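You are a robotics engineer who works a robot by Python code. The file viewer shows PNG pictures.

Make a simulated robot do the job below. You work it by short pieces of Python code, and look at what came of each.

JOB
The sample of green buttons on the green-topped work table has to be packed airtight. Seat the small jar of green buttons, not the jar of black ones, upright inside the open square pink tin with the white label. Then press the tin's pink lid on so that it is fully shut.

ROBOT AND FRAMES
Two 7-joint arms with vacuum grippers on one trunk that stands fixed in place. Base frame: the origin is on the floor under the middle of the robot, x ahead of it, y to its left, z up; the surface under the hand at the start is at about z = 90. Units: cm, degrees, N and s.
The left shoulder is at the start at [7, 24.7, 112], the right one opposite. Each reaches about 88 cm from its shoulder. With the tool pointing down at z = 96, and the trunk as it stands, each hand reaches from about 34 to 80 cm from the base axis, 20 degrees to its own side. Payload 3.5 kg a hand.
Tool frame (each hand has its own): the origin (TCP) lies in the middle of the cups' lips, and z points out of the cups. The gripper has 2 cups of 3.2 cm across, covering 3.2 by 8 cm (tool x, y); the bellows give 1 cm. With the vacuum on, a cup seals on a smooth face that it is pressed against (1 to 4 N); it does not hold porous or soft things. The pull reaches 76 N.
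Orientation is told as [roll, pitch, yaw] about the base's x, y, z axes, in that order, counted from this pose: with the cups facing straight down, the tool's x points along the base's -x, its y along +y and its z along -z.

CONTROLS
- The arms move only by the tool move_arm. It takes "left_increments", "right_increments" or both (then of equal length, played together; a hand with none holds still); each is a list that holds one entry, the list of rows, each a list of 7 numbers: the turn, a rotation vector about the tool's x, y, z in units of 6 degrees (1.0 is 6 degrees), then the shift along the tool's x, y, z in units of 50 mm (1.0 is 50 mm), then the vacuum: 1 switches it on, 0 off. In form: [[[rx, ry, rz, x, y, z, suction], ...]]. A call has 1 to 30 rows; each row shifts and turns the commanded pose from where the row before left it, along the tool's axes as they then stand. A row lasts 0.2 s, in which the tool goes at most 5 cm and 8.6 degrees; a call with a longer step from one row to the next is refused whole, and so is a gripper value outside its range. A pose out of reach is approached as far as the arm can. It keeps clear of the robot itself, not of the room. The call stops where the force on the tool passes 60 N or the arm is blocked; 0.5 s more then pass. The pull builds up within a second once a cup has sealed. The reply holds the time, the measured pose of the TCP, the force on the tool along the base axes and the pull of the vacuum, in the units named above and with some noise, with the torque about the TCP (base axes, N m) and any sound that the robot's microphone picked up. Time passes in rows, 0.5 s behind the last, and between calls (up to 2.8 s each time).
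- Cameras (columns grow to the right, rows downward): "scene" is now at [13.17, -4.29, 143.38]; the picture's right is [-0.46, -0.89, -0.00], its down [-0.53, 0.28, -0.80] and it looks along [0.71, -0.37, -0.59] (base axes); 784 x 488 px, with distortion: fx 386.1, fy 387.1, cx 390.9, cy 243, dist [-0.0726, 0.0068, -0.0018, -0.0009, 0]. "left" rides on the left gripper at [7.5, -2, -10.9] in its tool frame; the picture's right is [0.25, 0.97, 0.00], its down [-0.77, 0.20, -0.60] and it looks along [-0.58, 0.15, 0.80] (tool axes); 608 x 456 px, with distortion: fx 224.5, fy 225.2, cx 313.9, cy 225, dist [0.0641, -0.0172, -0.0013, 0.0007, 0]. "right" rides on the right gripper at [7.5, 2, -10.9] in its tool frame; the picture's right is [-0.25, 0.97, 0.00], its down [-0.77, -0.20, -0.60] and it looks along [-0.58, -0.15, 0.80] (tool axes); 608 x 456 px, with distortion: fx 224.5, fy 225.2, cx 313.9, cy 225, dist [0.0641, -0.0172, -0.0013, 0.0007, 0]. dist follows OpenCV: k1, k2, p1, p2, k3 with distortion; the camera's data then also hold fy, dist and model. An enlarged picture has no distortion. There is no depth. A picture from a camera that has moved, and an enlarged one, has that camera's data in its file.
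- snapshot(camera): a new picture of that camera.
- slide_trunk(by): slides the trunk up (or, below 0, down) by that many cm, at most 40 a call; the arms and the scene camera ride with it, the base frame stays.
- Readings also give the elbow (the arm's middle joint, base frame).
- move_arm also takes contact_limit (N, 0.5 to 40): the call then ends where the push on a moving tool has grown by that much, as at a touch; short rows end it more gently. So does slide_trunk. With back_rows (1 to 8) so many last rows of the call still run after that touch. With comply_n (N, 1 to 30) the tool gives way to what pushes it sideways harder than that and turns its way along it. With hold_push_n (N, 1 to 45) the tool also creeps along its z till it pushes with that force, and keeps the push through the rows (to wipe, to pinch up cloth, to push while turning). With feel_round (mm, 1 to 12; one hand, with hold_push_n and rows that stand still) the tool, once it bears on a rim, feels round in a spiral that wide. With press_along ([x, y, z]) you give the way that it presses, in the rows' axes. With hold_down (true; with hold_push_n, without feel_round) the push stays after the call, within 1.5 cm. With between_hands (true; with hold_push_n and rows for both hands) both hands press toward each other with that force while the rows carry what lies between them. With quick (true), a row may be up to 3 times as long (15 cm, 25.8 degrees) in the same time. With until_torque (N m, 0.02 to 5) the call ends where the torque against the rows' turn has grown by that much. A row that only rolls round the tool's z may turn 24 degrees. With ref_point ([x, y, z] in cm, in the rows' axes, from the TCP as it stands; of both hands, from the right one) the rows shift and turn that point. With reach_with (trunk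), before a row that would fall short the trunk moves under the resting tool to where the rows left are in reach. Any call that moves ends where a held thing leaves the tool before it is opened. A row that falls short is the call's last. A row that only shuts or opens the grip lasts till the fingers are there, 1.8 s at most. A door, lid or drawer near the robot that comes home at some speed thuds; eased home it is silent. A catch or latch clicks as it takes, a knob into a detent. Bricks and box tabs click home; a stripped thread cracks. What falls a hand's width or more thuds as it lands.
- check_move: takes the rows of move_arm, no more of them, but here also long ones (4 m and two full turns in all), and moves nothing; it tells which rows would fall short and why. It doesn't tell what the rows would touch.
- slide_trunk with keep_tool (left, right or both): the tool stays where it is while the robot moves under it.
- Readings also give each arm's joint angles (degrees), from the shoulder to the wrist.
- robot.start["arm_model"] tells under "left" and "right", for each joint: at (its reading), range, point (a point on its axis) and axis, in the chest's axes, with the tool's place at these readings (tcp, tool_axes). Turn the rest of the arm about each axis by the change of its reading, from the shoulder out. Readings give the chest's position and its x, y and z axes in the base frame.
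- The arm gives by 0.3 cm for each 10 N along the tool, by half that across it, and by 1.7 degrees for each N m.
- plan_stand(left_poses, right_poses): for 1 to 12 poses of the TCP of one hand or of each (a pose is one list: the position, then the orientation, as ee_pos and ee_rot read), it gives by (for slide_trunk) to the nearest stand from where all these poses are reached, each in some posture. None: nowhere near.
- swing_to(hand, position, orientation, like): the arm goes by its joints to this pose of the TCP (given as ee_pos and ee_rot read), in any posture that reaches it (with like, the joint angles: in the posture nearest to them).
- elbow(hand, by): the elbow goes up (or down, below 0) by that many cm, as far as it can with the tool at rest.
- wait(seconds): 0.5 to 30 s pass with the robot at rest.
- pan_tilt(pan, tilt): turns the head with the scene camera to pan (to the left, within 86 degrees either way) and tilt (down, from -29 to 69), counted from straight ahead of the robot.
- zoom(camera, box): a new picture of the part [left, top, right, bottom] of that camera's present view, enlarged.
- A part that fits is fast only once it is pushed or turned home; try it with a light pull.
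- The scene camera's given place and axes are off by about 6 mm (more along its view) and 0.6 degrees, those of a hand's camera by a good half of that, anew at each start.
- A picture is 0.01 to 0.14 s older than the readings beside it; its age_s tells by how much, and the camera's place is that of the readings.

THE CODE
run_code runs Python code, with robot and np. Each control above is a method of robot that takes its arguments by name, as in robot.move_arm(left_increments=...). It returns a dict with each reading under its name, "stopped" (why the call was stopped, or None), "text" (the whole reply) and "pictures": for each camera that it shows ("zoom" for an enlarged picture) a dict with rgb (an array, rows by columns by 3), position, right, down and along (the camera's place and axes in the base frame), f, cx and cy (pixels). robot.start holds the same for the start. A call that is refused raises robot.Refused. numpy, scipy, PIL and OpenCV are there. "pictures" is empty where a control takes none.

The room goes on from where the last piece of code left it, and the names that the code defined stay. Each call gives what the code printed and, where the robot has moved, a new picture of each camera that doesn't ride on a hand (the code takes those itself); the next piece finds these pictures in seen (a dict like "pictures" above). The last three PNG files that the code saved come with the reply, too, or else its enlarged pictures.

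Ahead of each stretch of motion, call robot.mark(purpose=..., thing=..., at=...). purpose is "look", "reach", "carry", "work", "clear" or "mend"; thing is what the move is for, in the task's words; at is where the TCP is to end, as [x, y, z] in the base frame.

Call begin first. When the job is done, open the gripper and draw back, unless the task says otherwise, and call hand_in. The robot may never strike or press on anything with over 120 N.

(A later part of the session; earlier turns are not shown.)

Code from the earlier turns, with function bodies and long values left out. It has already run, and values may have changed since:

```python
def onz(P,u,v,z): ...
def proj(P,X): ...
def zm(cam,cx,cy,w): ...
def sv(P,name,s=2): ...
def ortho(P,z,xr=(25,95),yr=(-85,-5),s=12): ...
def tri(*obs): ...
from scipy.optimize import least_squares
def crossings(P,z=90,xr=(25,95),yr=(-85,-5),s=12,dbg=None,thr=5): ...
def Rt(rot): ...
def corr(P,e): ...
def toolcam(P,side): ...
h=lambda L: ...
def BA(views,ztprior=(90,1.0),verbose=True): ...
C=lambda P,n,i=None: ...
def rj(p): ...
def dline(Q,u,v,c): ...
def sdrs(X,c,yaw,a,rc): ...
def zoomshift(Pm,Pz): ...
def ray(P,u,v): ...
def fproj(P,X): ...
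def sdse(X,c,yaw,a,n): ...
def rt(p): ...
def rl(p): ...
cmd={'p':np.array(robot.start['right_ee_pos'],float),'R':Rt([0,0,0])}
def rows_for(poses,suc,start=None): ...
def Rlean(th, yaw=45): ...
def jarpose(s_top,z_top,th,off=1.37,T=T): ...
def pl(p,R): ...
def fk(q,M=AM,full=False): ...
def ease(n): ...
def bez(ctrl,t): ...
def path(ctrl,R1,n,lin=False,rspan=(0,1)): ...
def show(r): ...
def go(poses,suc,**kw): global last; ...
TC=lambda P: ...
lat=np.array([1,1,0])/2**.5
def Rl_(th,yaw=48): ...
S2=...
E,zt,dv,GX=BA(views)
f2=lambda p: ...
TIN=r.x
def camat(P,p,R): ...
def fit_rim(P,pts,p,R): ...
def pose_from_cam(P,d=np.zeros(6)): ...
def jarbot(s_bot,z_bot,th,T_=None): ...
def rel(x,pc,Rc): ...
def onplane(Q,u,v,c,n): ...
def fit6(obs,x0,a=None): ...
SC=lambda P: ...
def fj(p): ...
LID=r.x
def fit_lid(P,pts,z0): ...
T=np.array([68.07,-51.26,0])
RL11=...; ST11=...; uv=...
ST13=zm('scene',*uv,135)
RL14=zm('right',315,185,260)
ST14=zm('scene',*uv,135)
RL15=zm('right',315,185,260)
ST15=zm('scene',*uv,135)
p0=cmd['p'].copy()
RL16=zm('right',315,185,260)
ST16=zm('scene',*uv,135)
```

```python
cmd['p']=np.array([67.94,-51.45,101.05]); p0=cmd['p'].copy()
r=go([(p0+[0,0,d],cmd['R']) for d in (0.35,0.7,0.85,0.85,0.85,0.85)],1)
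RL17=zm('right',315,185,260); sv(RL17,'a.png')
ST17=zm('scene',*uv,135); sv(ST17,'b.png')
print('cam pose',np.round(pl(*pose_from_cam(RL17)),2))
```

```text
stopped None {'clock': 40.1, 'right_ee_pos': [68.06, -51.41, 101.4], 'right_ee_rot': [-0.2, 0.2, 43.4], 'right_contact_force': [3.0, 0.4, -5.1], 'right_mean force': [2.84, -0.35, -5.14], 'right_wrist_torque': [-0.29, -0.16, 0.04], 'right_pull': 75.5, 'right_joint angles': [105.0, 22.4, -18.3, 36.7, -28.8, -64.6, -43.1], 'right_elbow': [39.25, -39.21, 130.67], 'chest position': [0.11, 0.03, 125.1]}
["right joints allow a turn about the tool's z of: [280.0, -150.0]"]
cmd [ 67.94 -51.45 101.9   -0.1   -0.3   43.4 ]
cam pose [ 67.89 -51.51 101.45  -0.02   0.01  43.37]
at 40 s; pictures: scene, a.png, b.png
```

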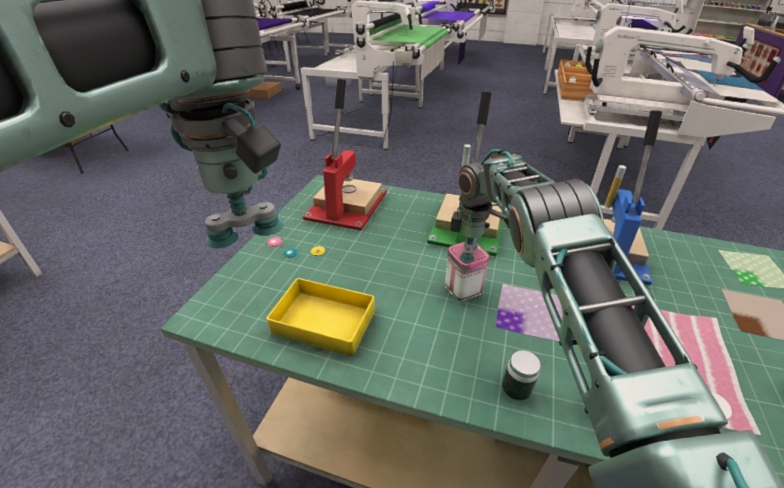

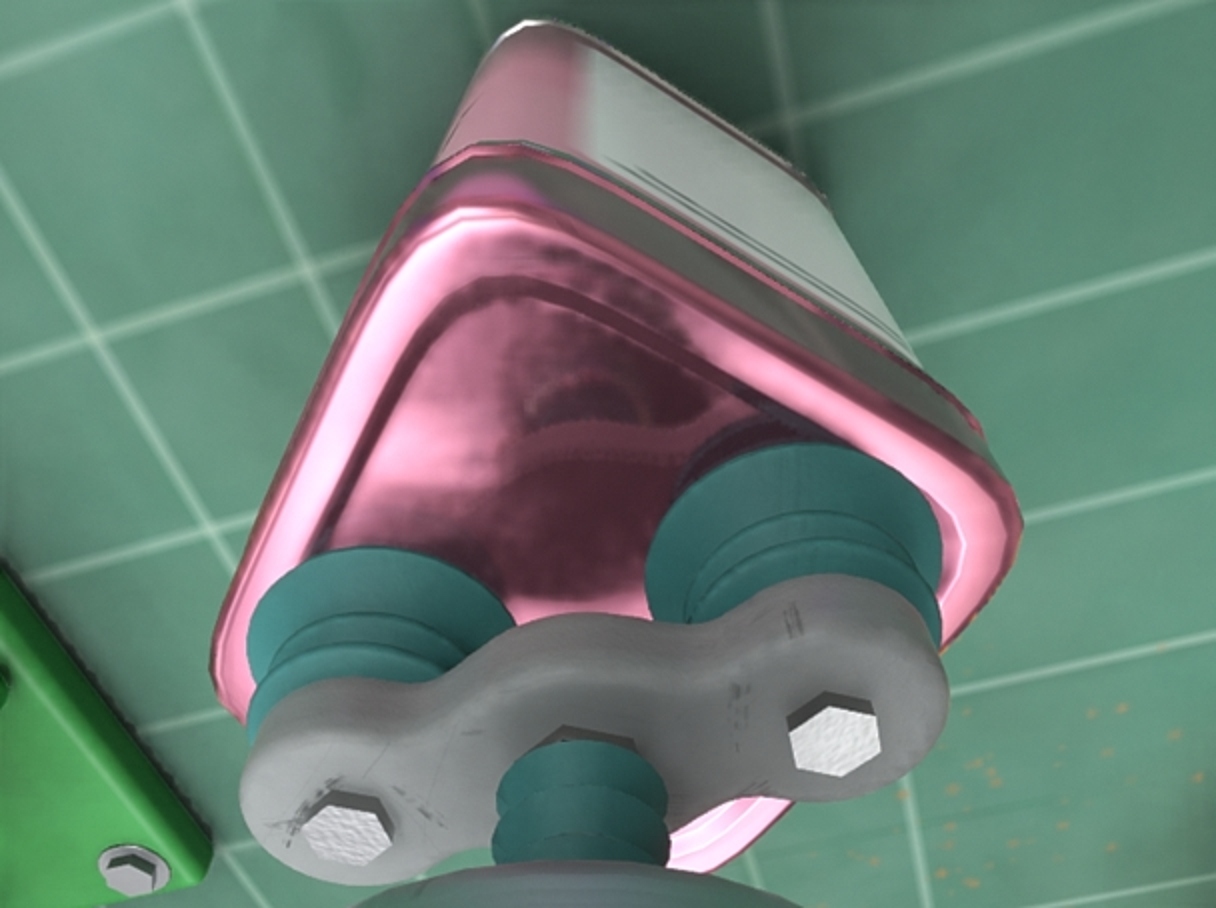

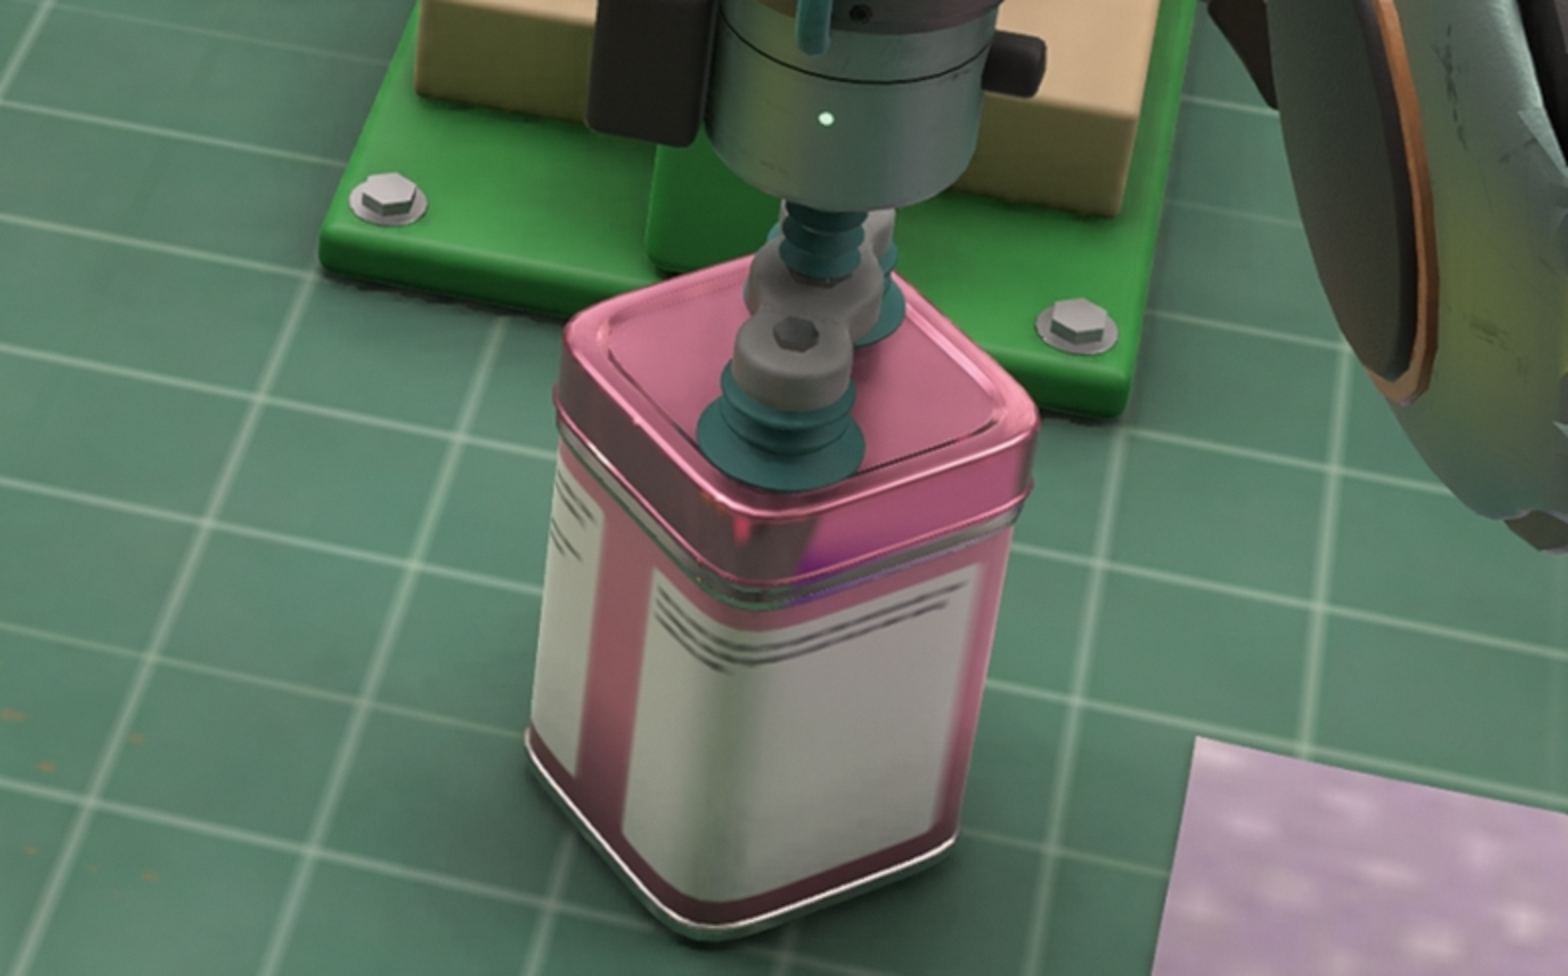

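```python
cmd['p']=np.array([67.97,-51.46,101.43]); p0=cmd['p'].copy()
robot.mark(purpose='work',thing='pink lid',at=[67.97,-51.46,101.1])
r=go([(p0-[0,0,d],cmd['R']) for d in (0.25,0.5,0.75,1.0,1.25)],1,contact_limit=10)
assert r['right_ee_pos'][2]<101.35
p0=cmd['p'].copy(); pe=np.array([56,-50,117.])
robot.mark(purpose='clear',thing='pink lid',at=[float(v) for v in pe])
ps=[(p0,cmd['R'])]*3+path([p0+[0,0,7],p0+[-2,0,13],pe],cmd['R'],10)
r=go(ps,0)
ST18=zm('scene',*uv,135); sv(ST18,'a.png')
R18=robot.snapshot(camera='right')['pictures']['right']
RL18=zm('right',*fproj(C(R18,'R'),T+[0,0,97])[0],150); sv(RL18,'b.png')
```

```text
stopped stopped in row 5 (right hand): the force on the tool changed by as much as was asked; the commanded pose now lies on the row's line, as far along as the tool got {'clock': 41.9, 'right_ee_pos': [68.06, -51.46, 101.16], 'right_ee_rot': [-0.1, 0.0, 43.4], 'right_contact_force': [4.0, 0.1, 1.4], 'right_wrist_torque': [-0.21, -0.13, 0.05], 'right_pull': 75.7, 'right_joint angles': [104.0, 22.8, -17.4, 35.2, -28.4, -65.1, -43.4], 'right_elbow': [39.49, -39.53, 130.06], 'chest position': [0.07, 0.1, 125.18]}
["right joints allow a turn about the tool's z of: [280.0, -150.0]", "stopped in row 5 (right hand): the force on the tool changed by as much as was asked; the commanded pose now lies on the row's line, as far along as the tool got"]
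cmd [ 68.06 -51.46 101.16  -0.1    0.    43.4 ]
stopped None {'clock': 45.2, 'right_ee_pos': [55.94, -49.84, 117.09], 'right_ee_rot': [-0.2, 0.0, 43.4], 'right_contact_force': [-0.1, -0.8, 0.4], 'right_wrist_torque': [0.0, 0.0, 0.01], 'right_pull': 0.1, 'right_joint angles': [137.7, 9.2, -40.7, 79.4, -38.0, -55.5, -47.5], 'right_elbow': [31.98, -32.45, 149.26], 'chest position': [-0.05, -0.02, 125.05]}
["right joints allow a turn about the tool's z of: [290.0, -150.0]"]
cmd [ 56.  -50.  117.   -0.1   0.   43.4]
at 45 s; pictures: scene, a.png, b.png
```

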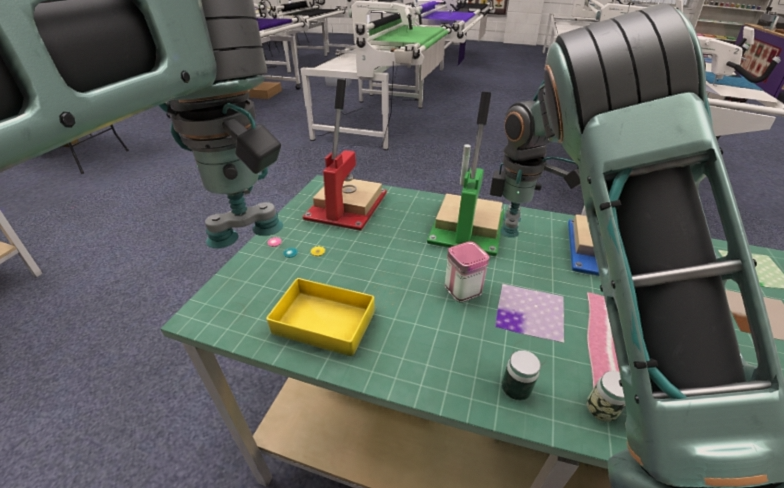

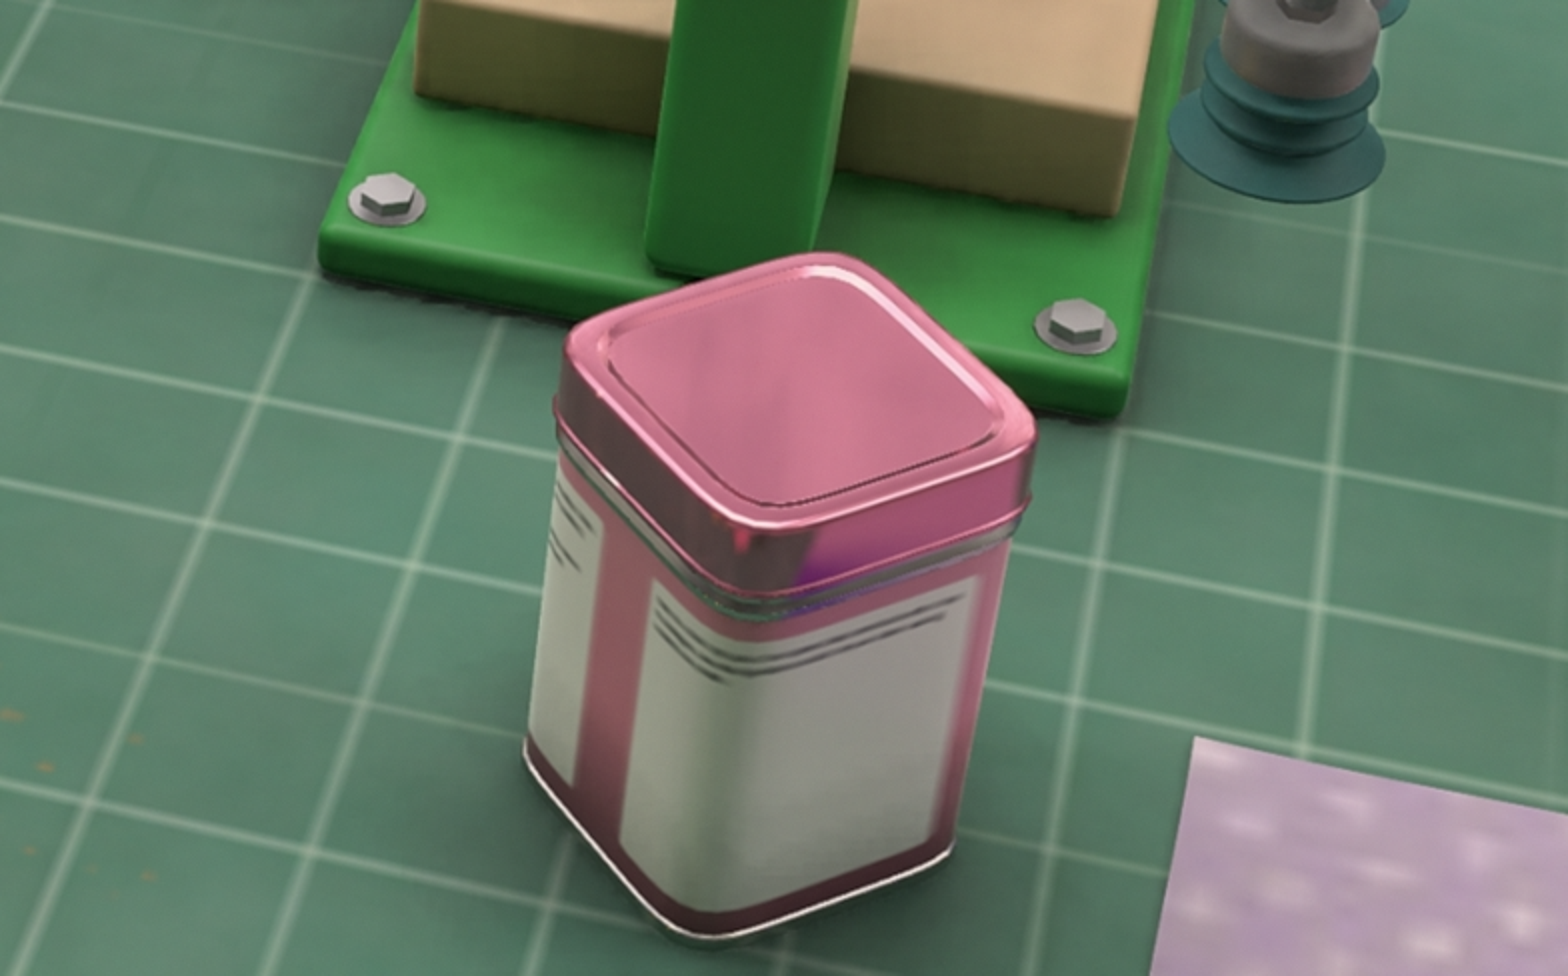

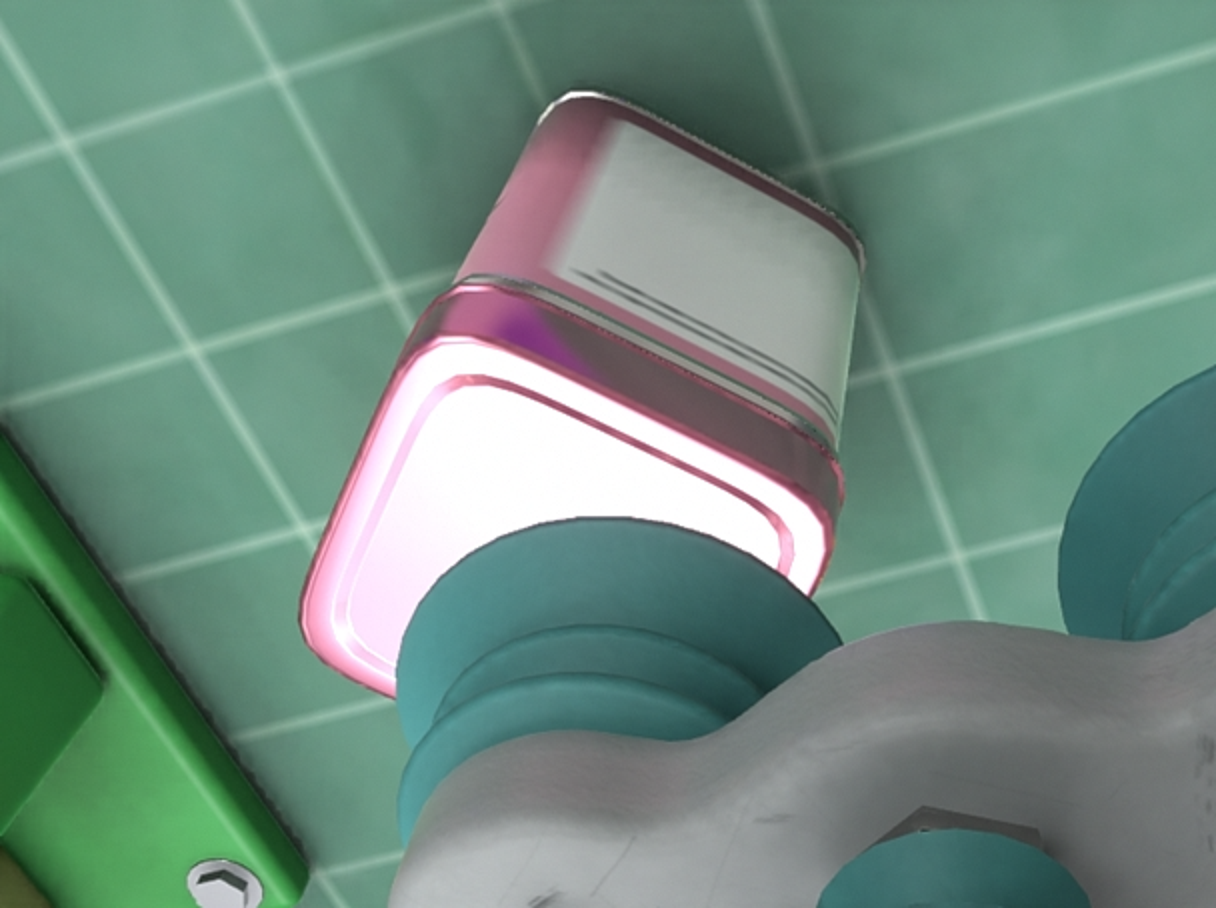

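```python
Q=SC(ST18)
b18=h([(524,750),(552,795),(615,868),(665,921),(705,938),(750,929),(840,897),(920,867),(950,848)])
base=least_squares(lambda p:sdse([onz(Q,u,v,zt+.25) for u,v in b18],p[:2],p[2],TIN[3]+.1,TIN[4]),[68,-51,0]).x
b11=h([(521,750),(549,795),(612,868),(662,921),(703,937),(748,928),(838,896),(918,866),(948,847)])
base0=least_squares(lambda p:sdse([onz(SC(ST11),u,v,zt+.25) for u,v in b11],p[:2],p[2],TIN[3]+.1,TIN[4]),[68,-51,0]).x
cxy=np.array([68.10,-51.41])+base[:2]-base0[:2]; print(base,base0,cxy)
k18=h([(553,408),(566,434),(634,507),(694,566),(726,589),(757,596),(802,589),(902,558),(982,531),(1018,515),(1030,500)])
p18=h([(608,360),(625,390),(680,450),(725,488),(750,501),(778,505),(815,498),(900,471),(965,448),(990,432),(990,412),(930,350),(870,296),(845,281),(815,276),(770,287),(700,308),(640,329),(615,342)])
print('skirt z',least_squares(lambda p:sdse([onz(Q,u,v,p[0]) for u,v in k18],cxy,-1.8,3.9,TIN[4]),[100]).x)
r_=least_squares(lambda p:sdse([onz(Q,u,v,p[0]) for u,v in p18],cxy+p[1]*lat[:2],-1.8,LID[3],LID[4]),[101.6,0]);print('panel z',r_.x,r_.fun.std(),'rim',TIN[5])
sv(zm('scene',*fproj(C(S2,'S'),T+[0,0,100])[0],80),'a.png')
sv(zm('scene',450,300,380),'b.png')
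```

```text
[ 68.1617633  -51.50077693  -1.47477195] [ 68.20585742 -51.44864852  -1.6052656 ] [ 68.05590588 -51.46212841]
skirt z [100.01334212]
panel z [101.52806313   0.03989036] 0.05183549782979701 rim 101.41236960348911
at 45 s; pictures: a.png, b.png
```

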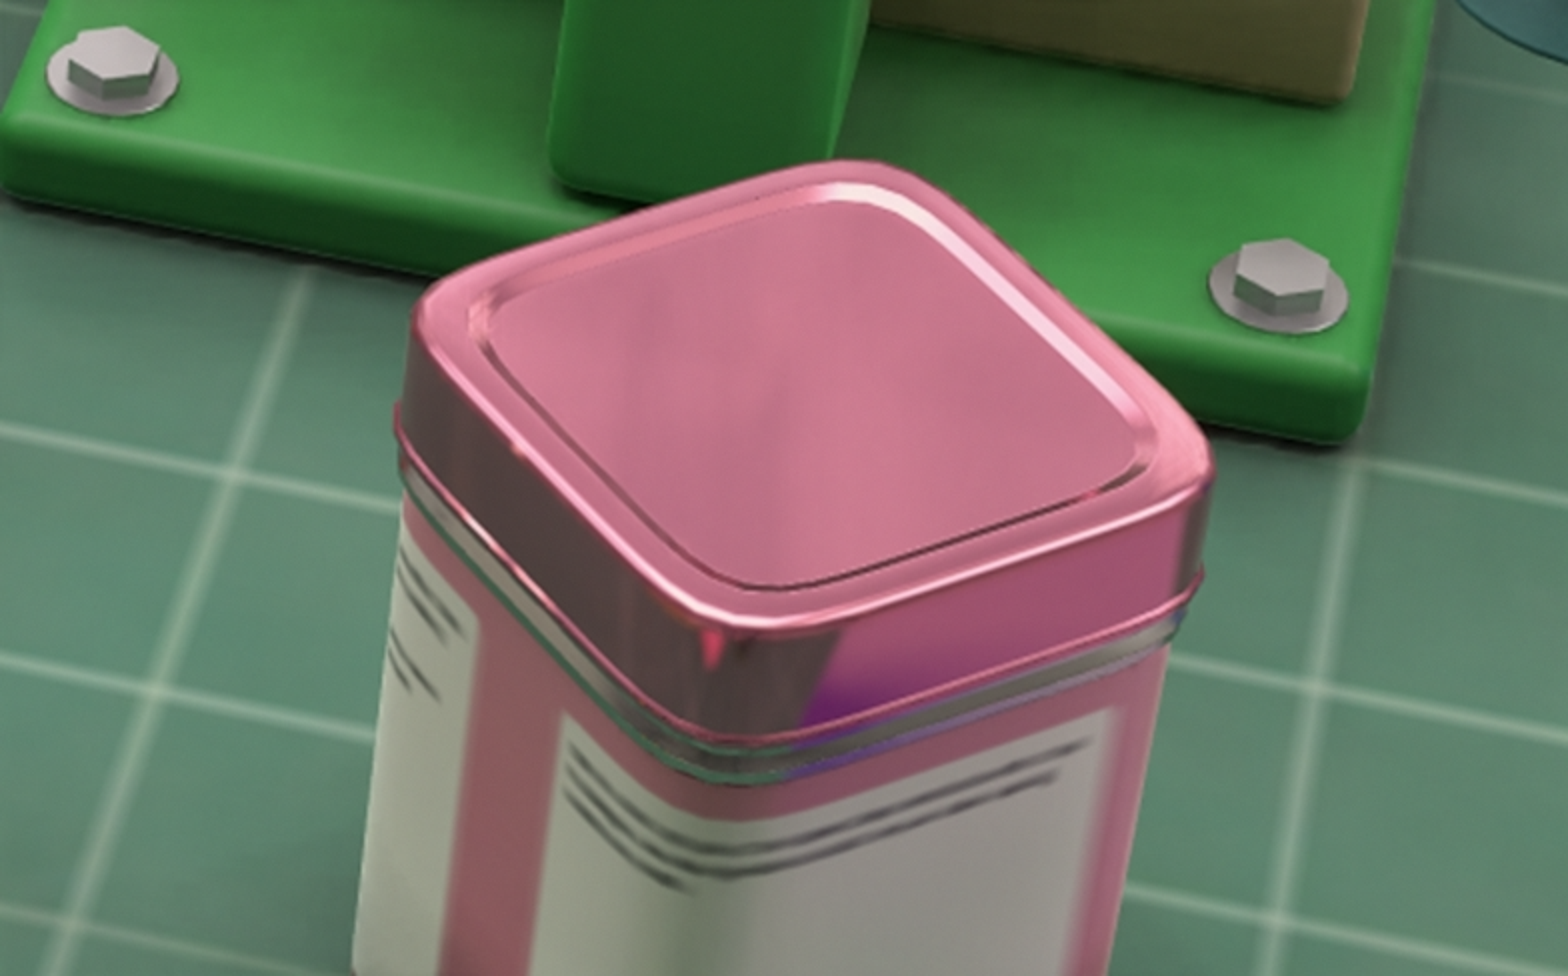

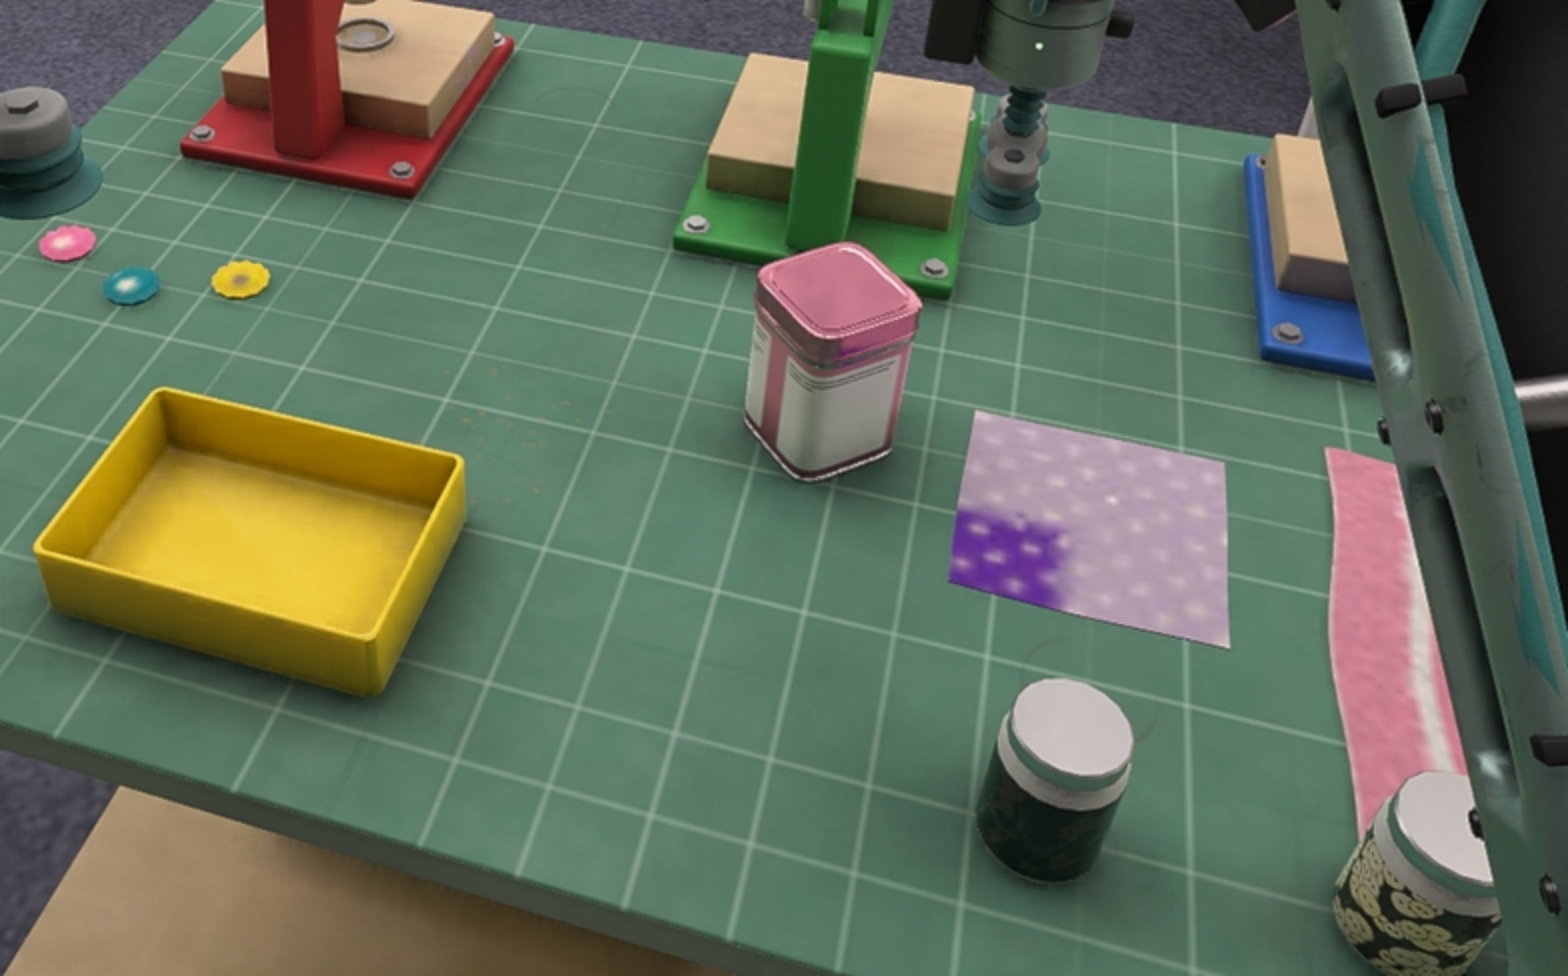

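Request:
hand_in()

```text
Handed in.
```

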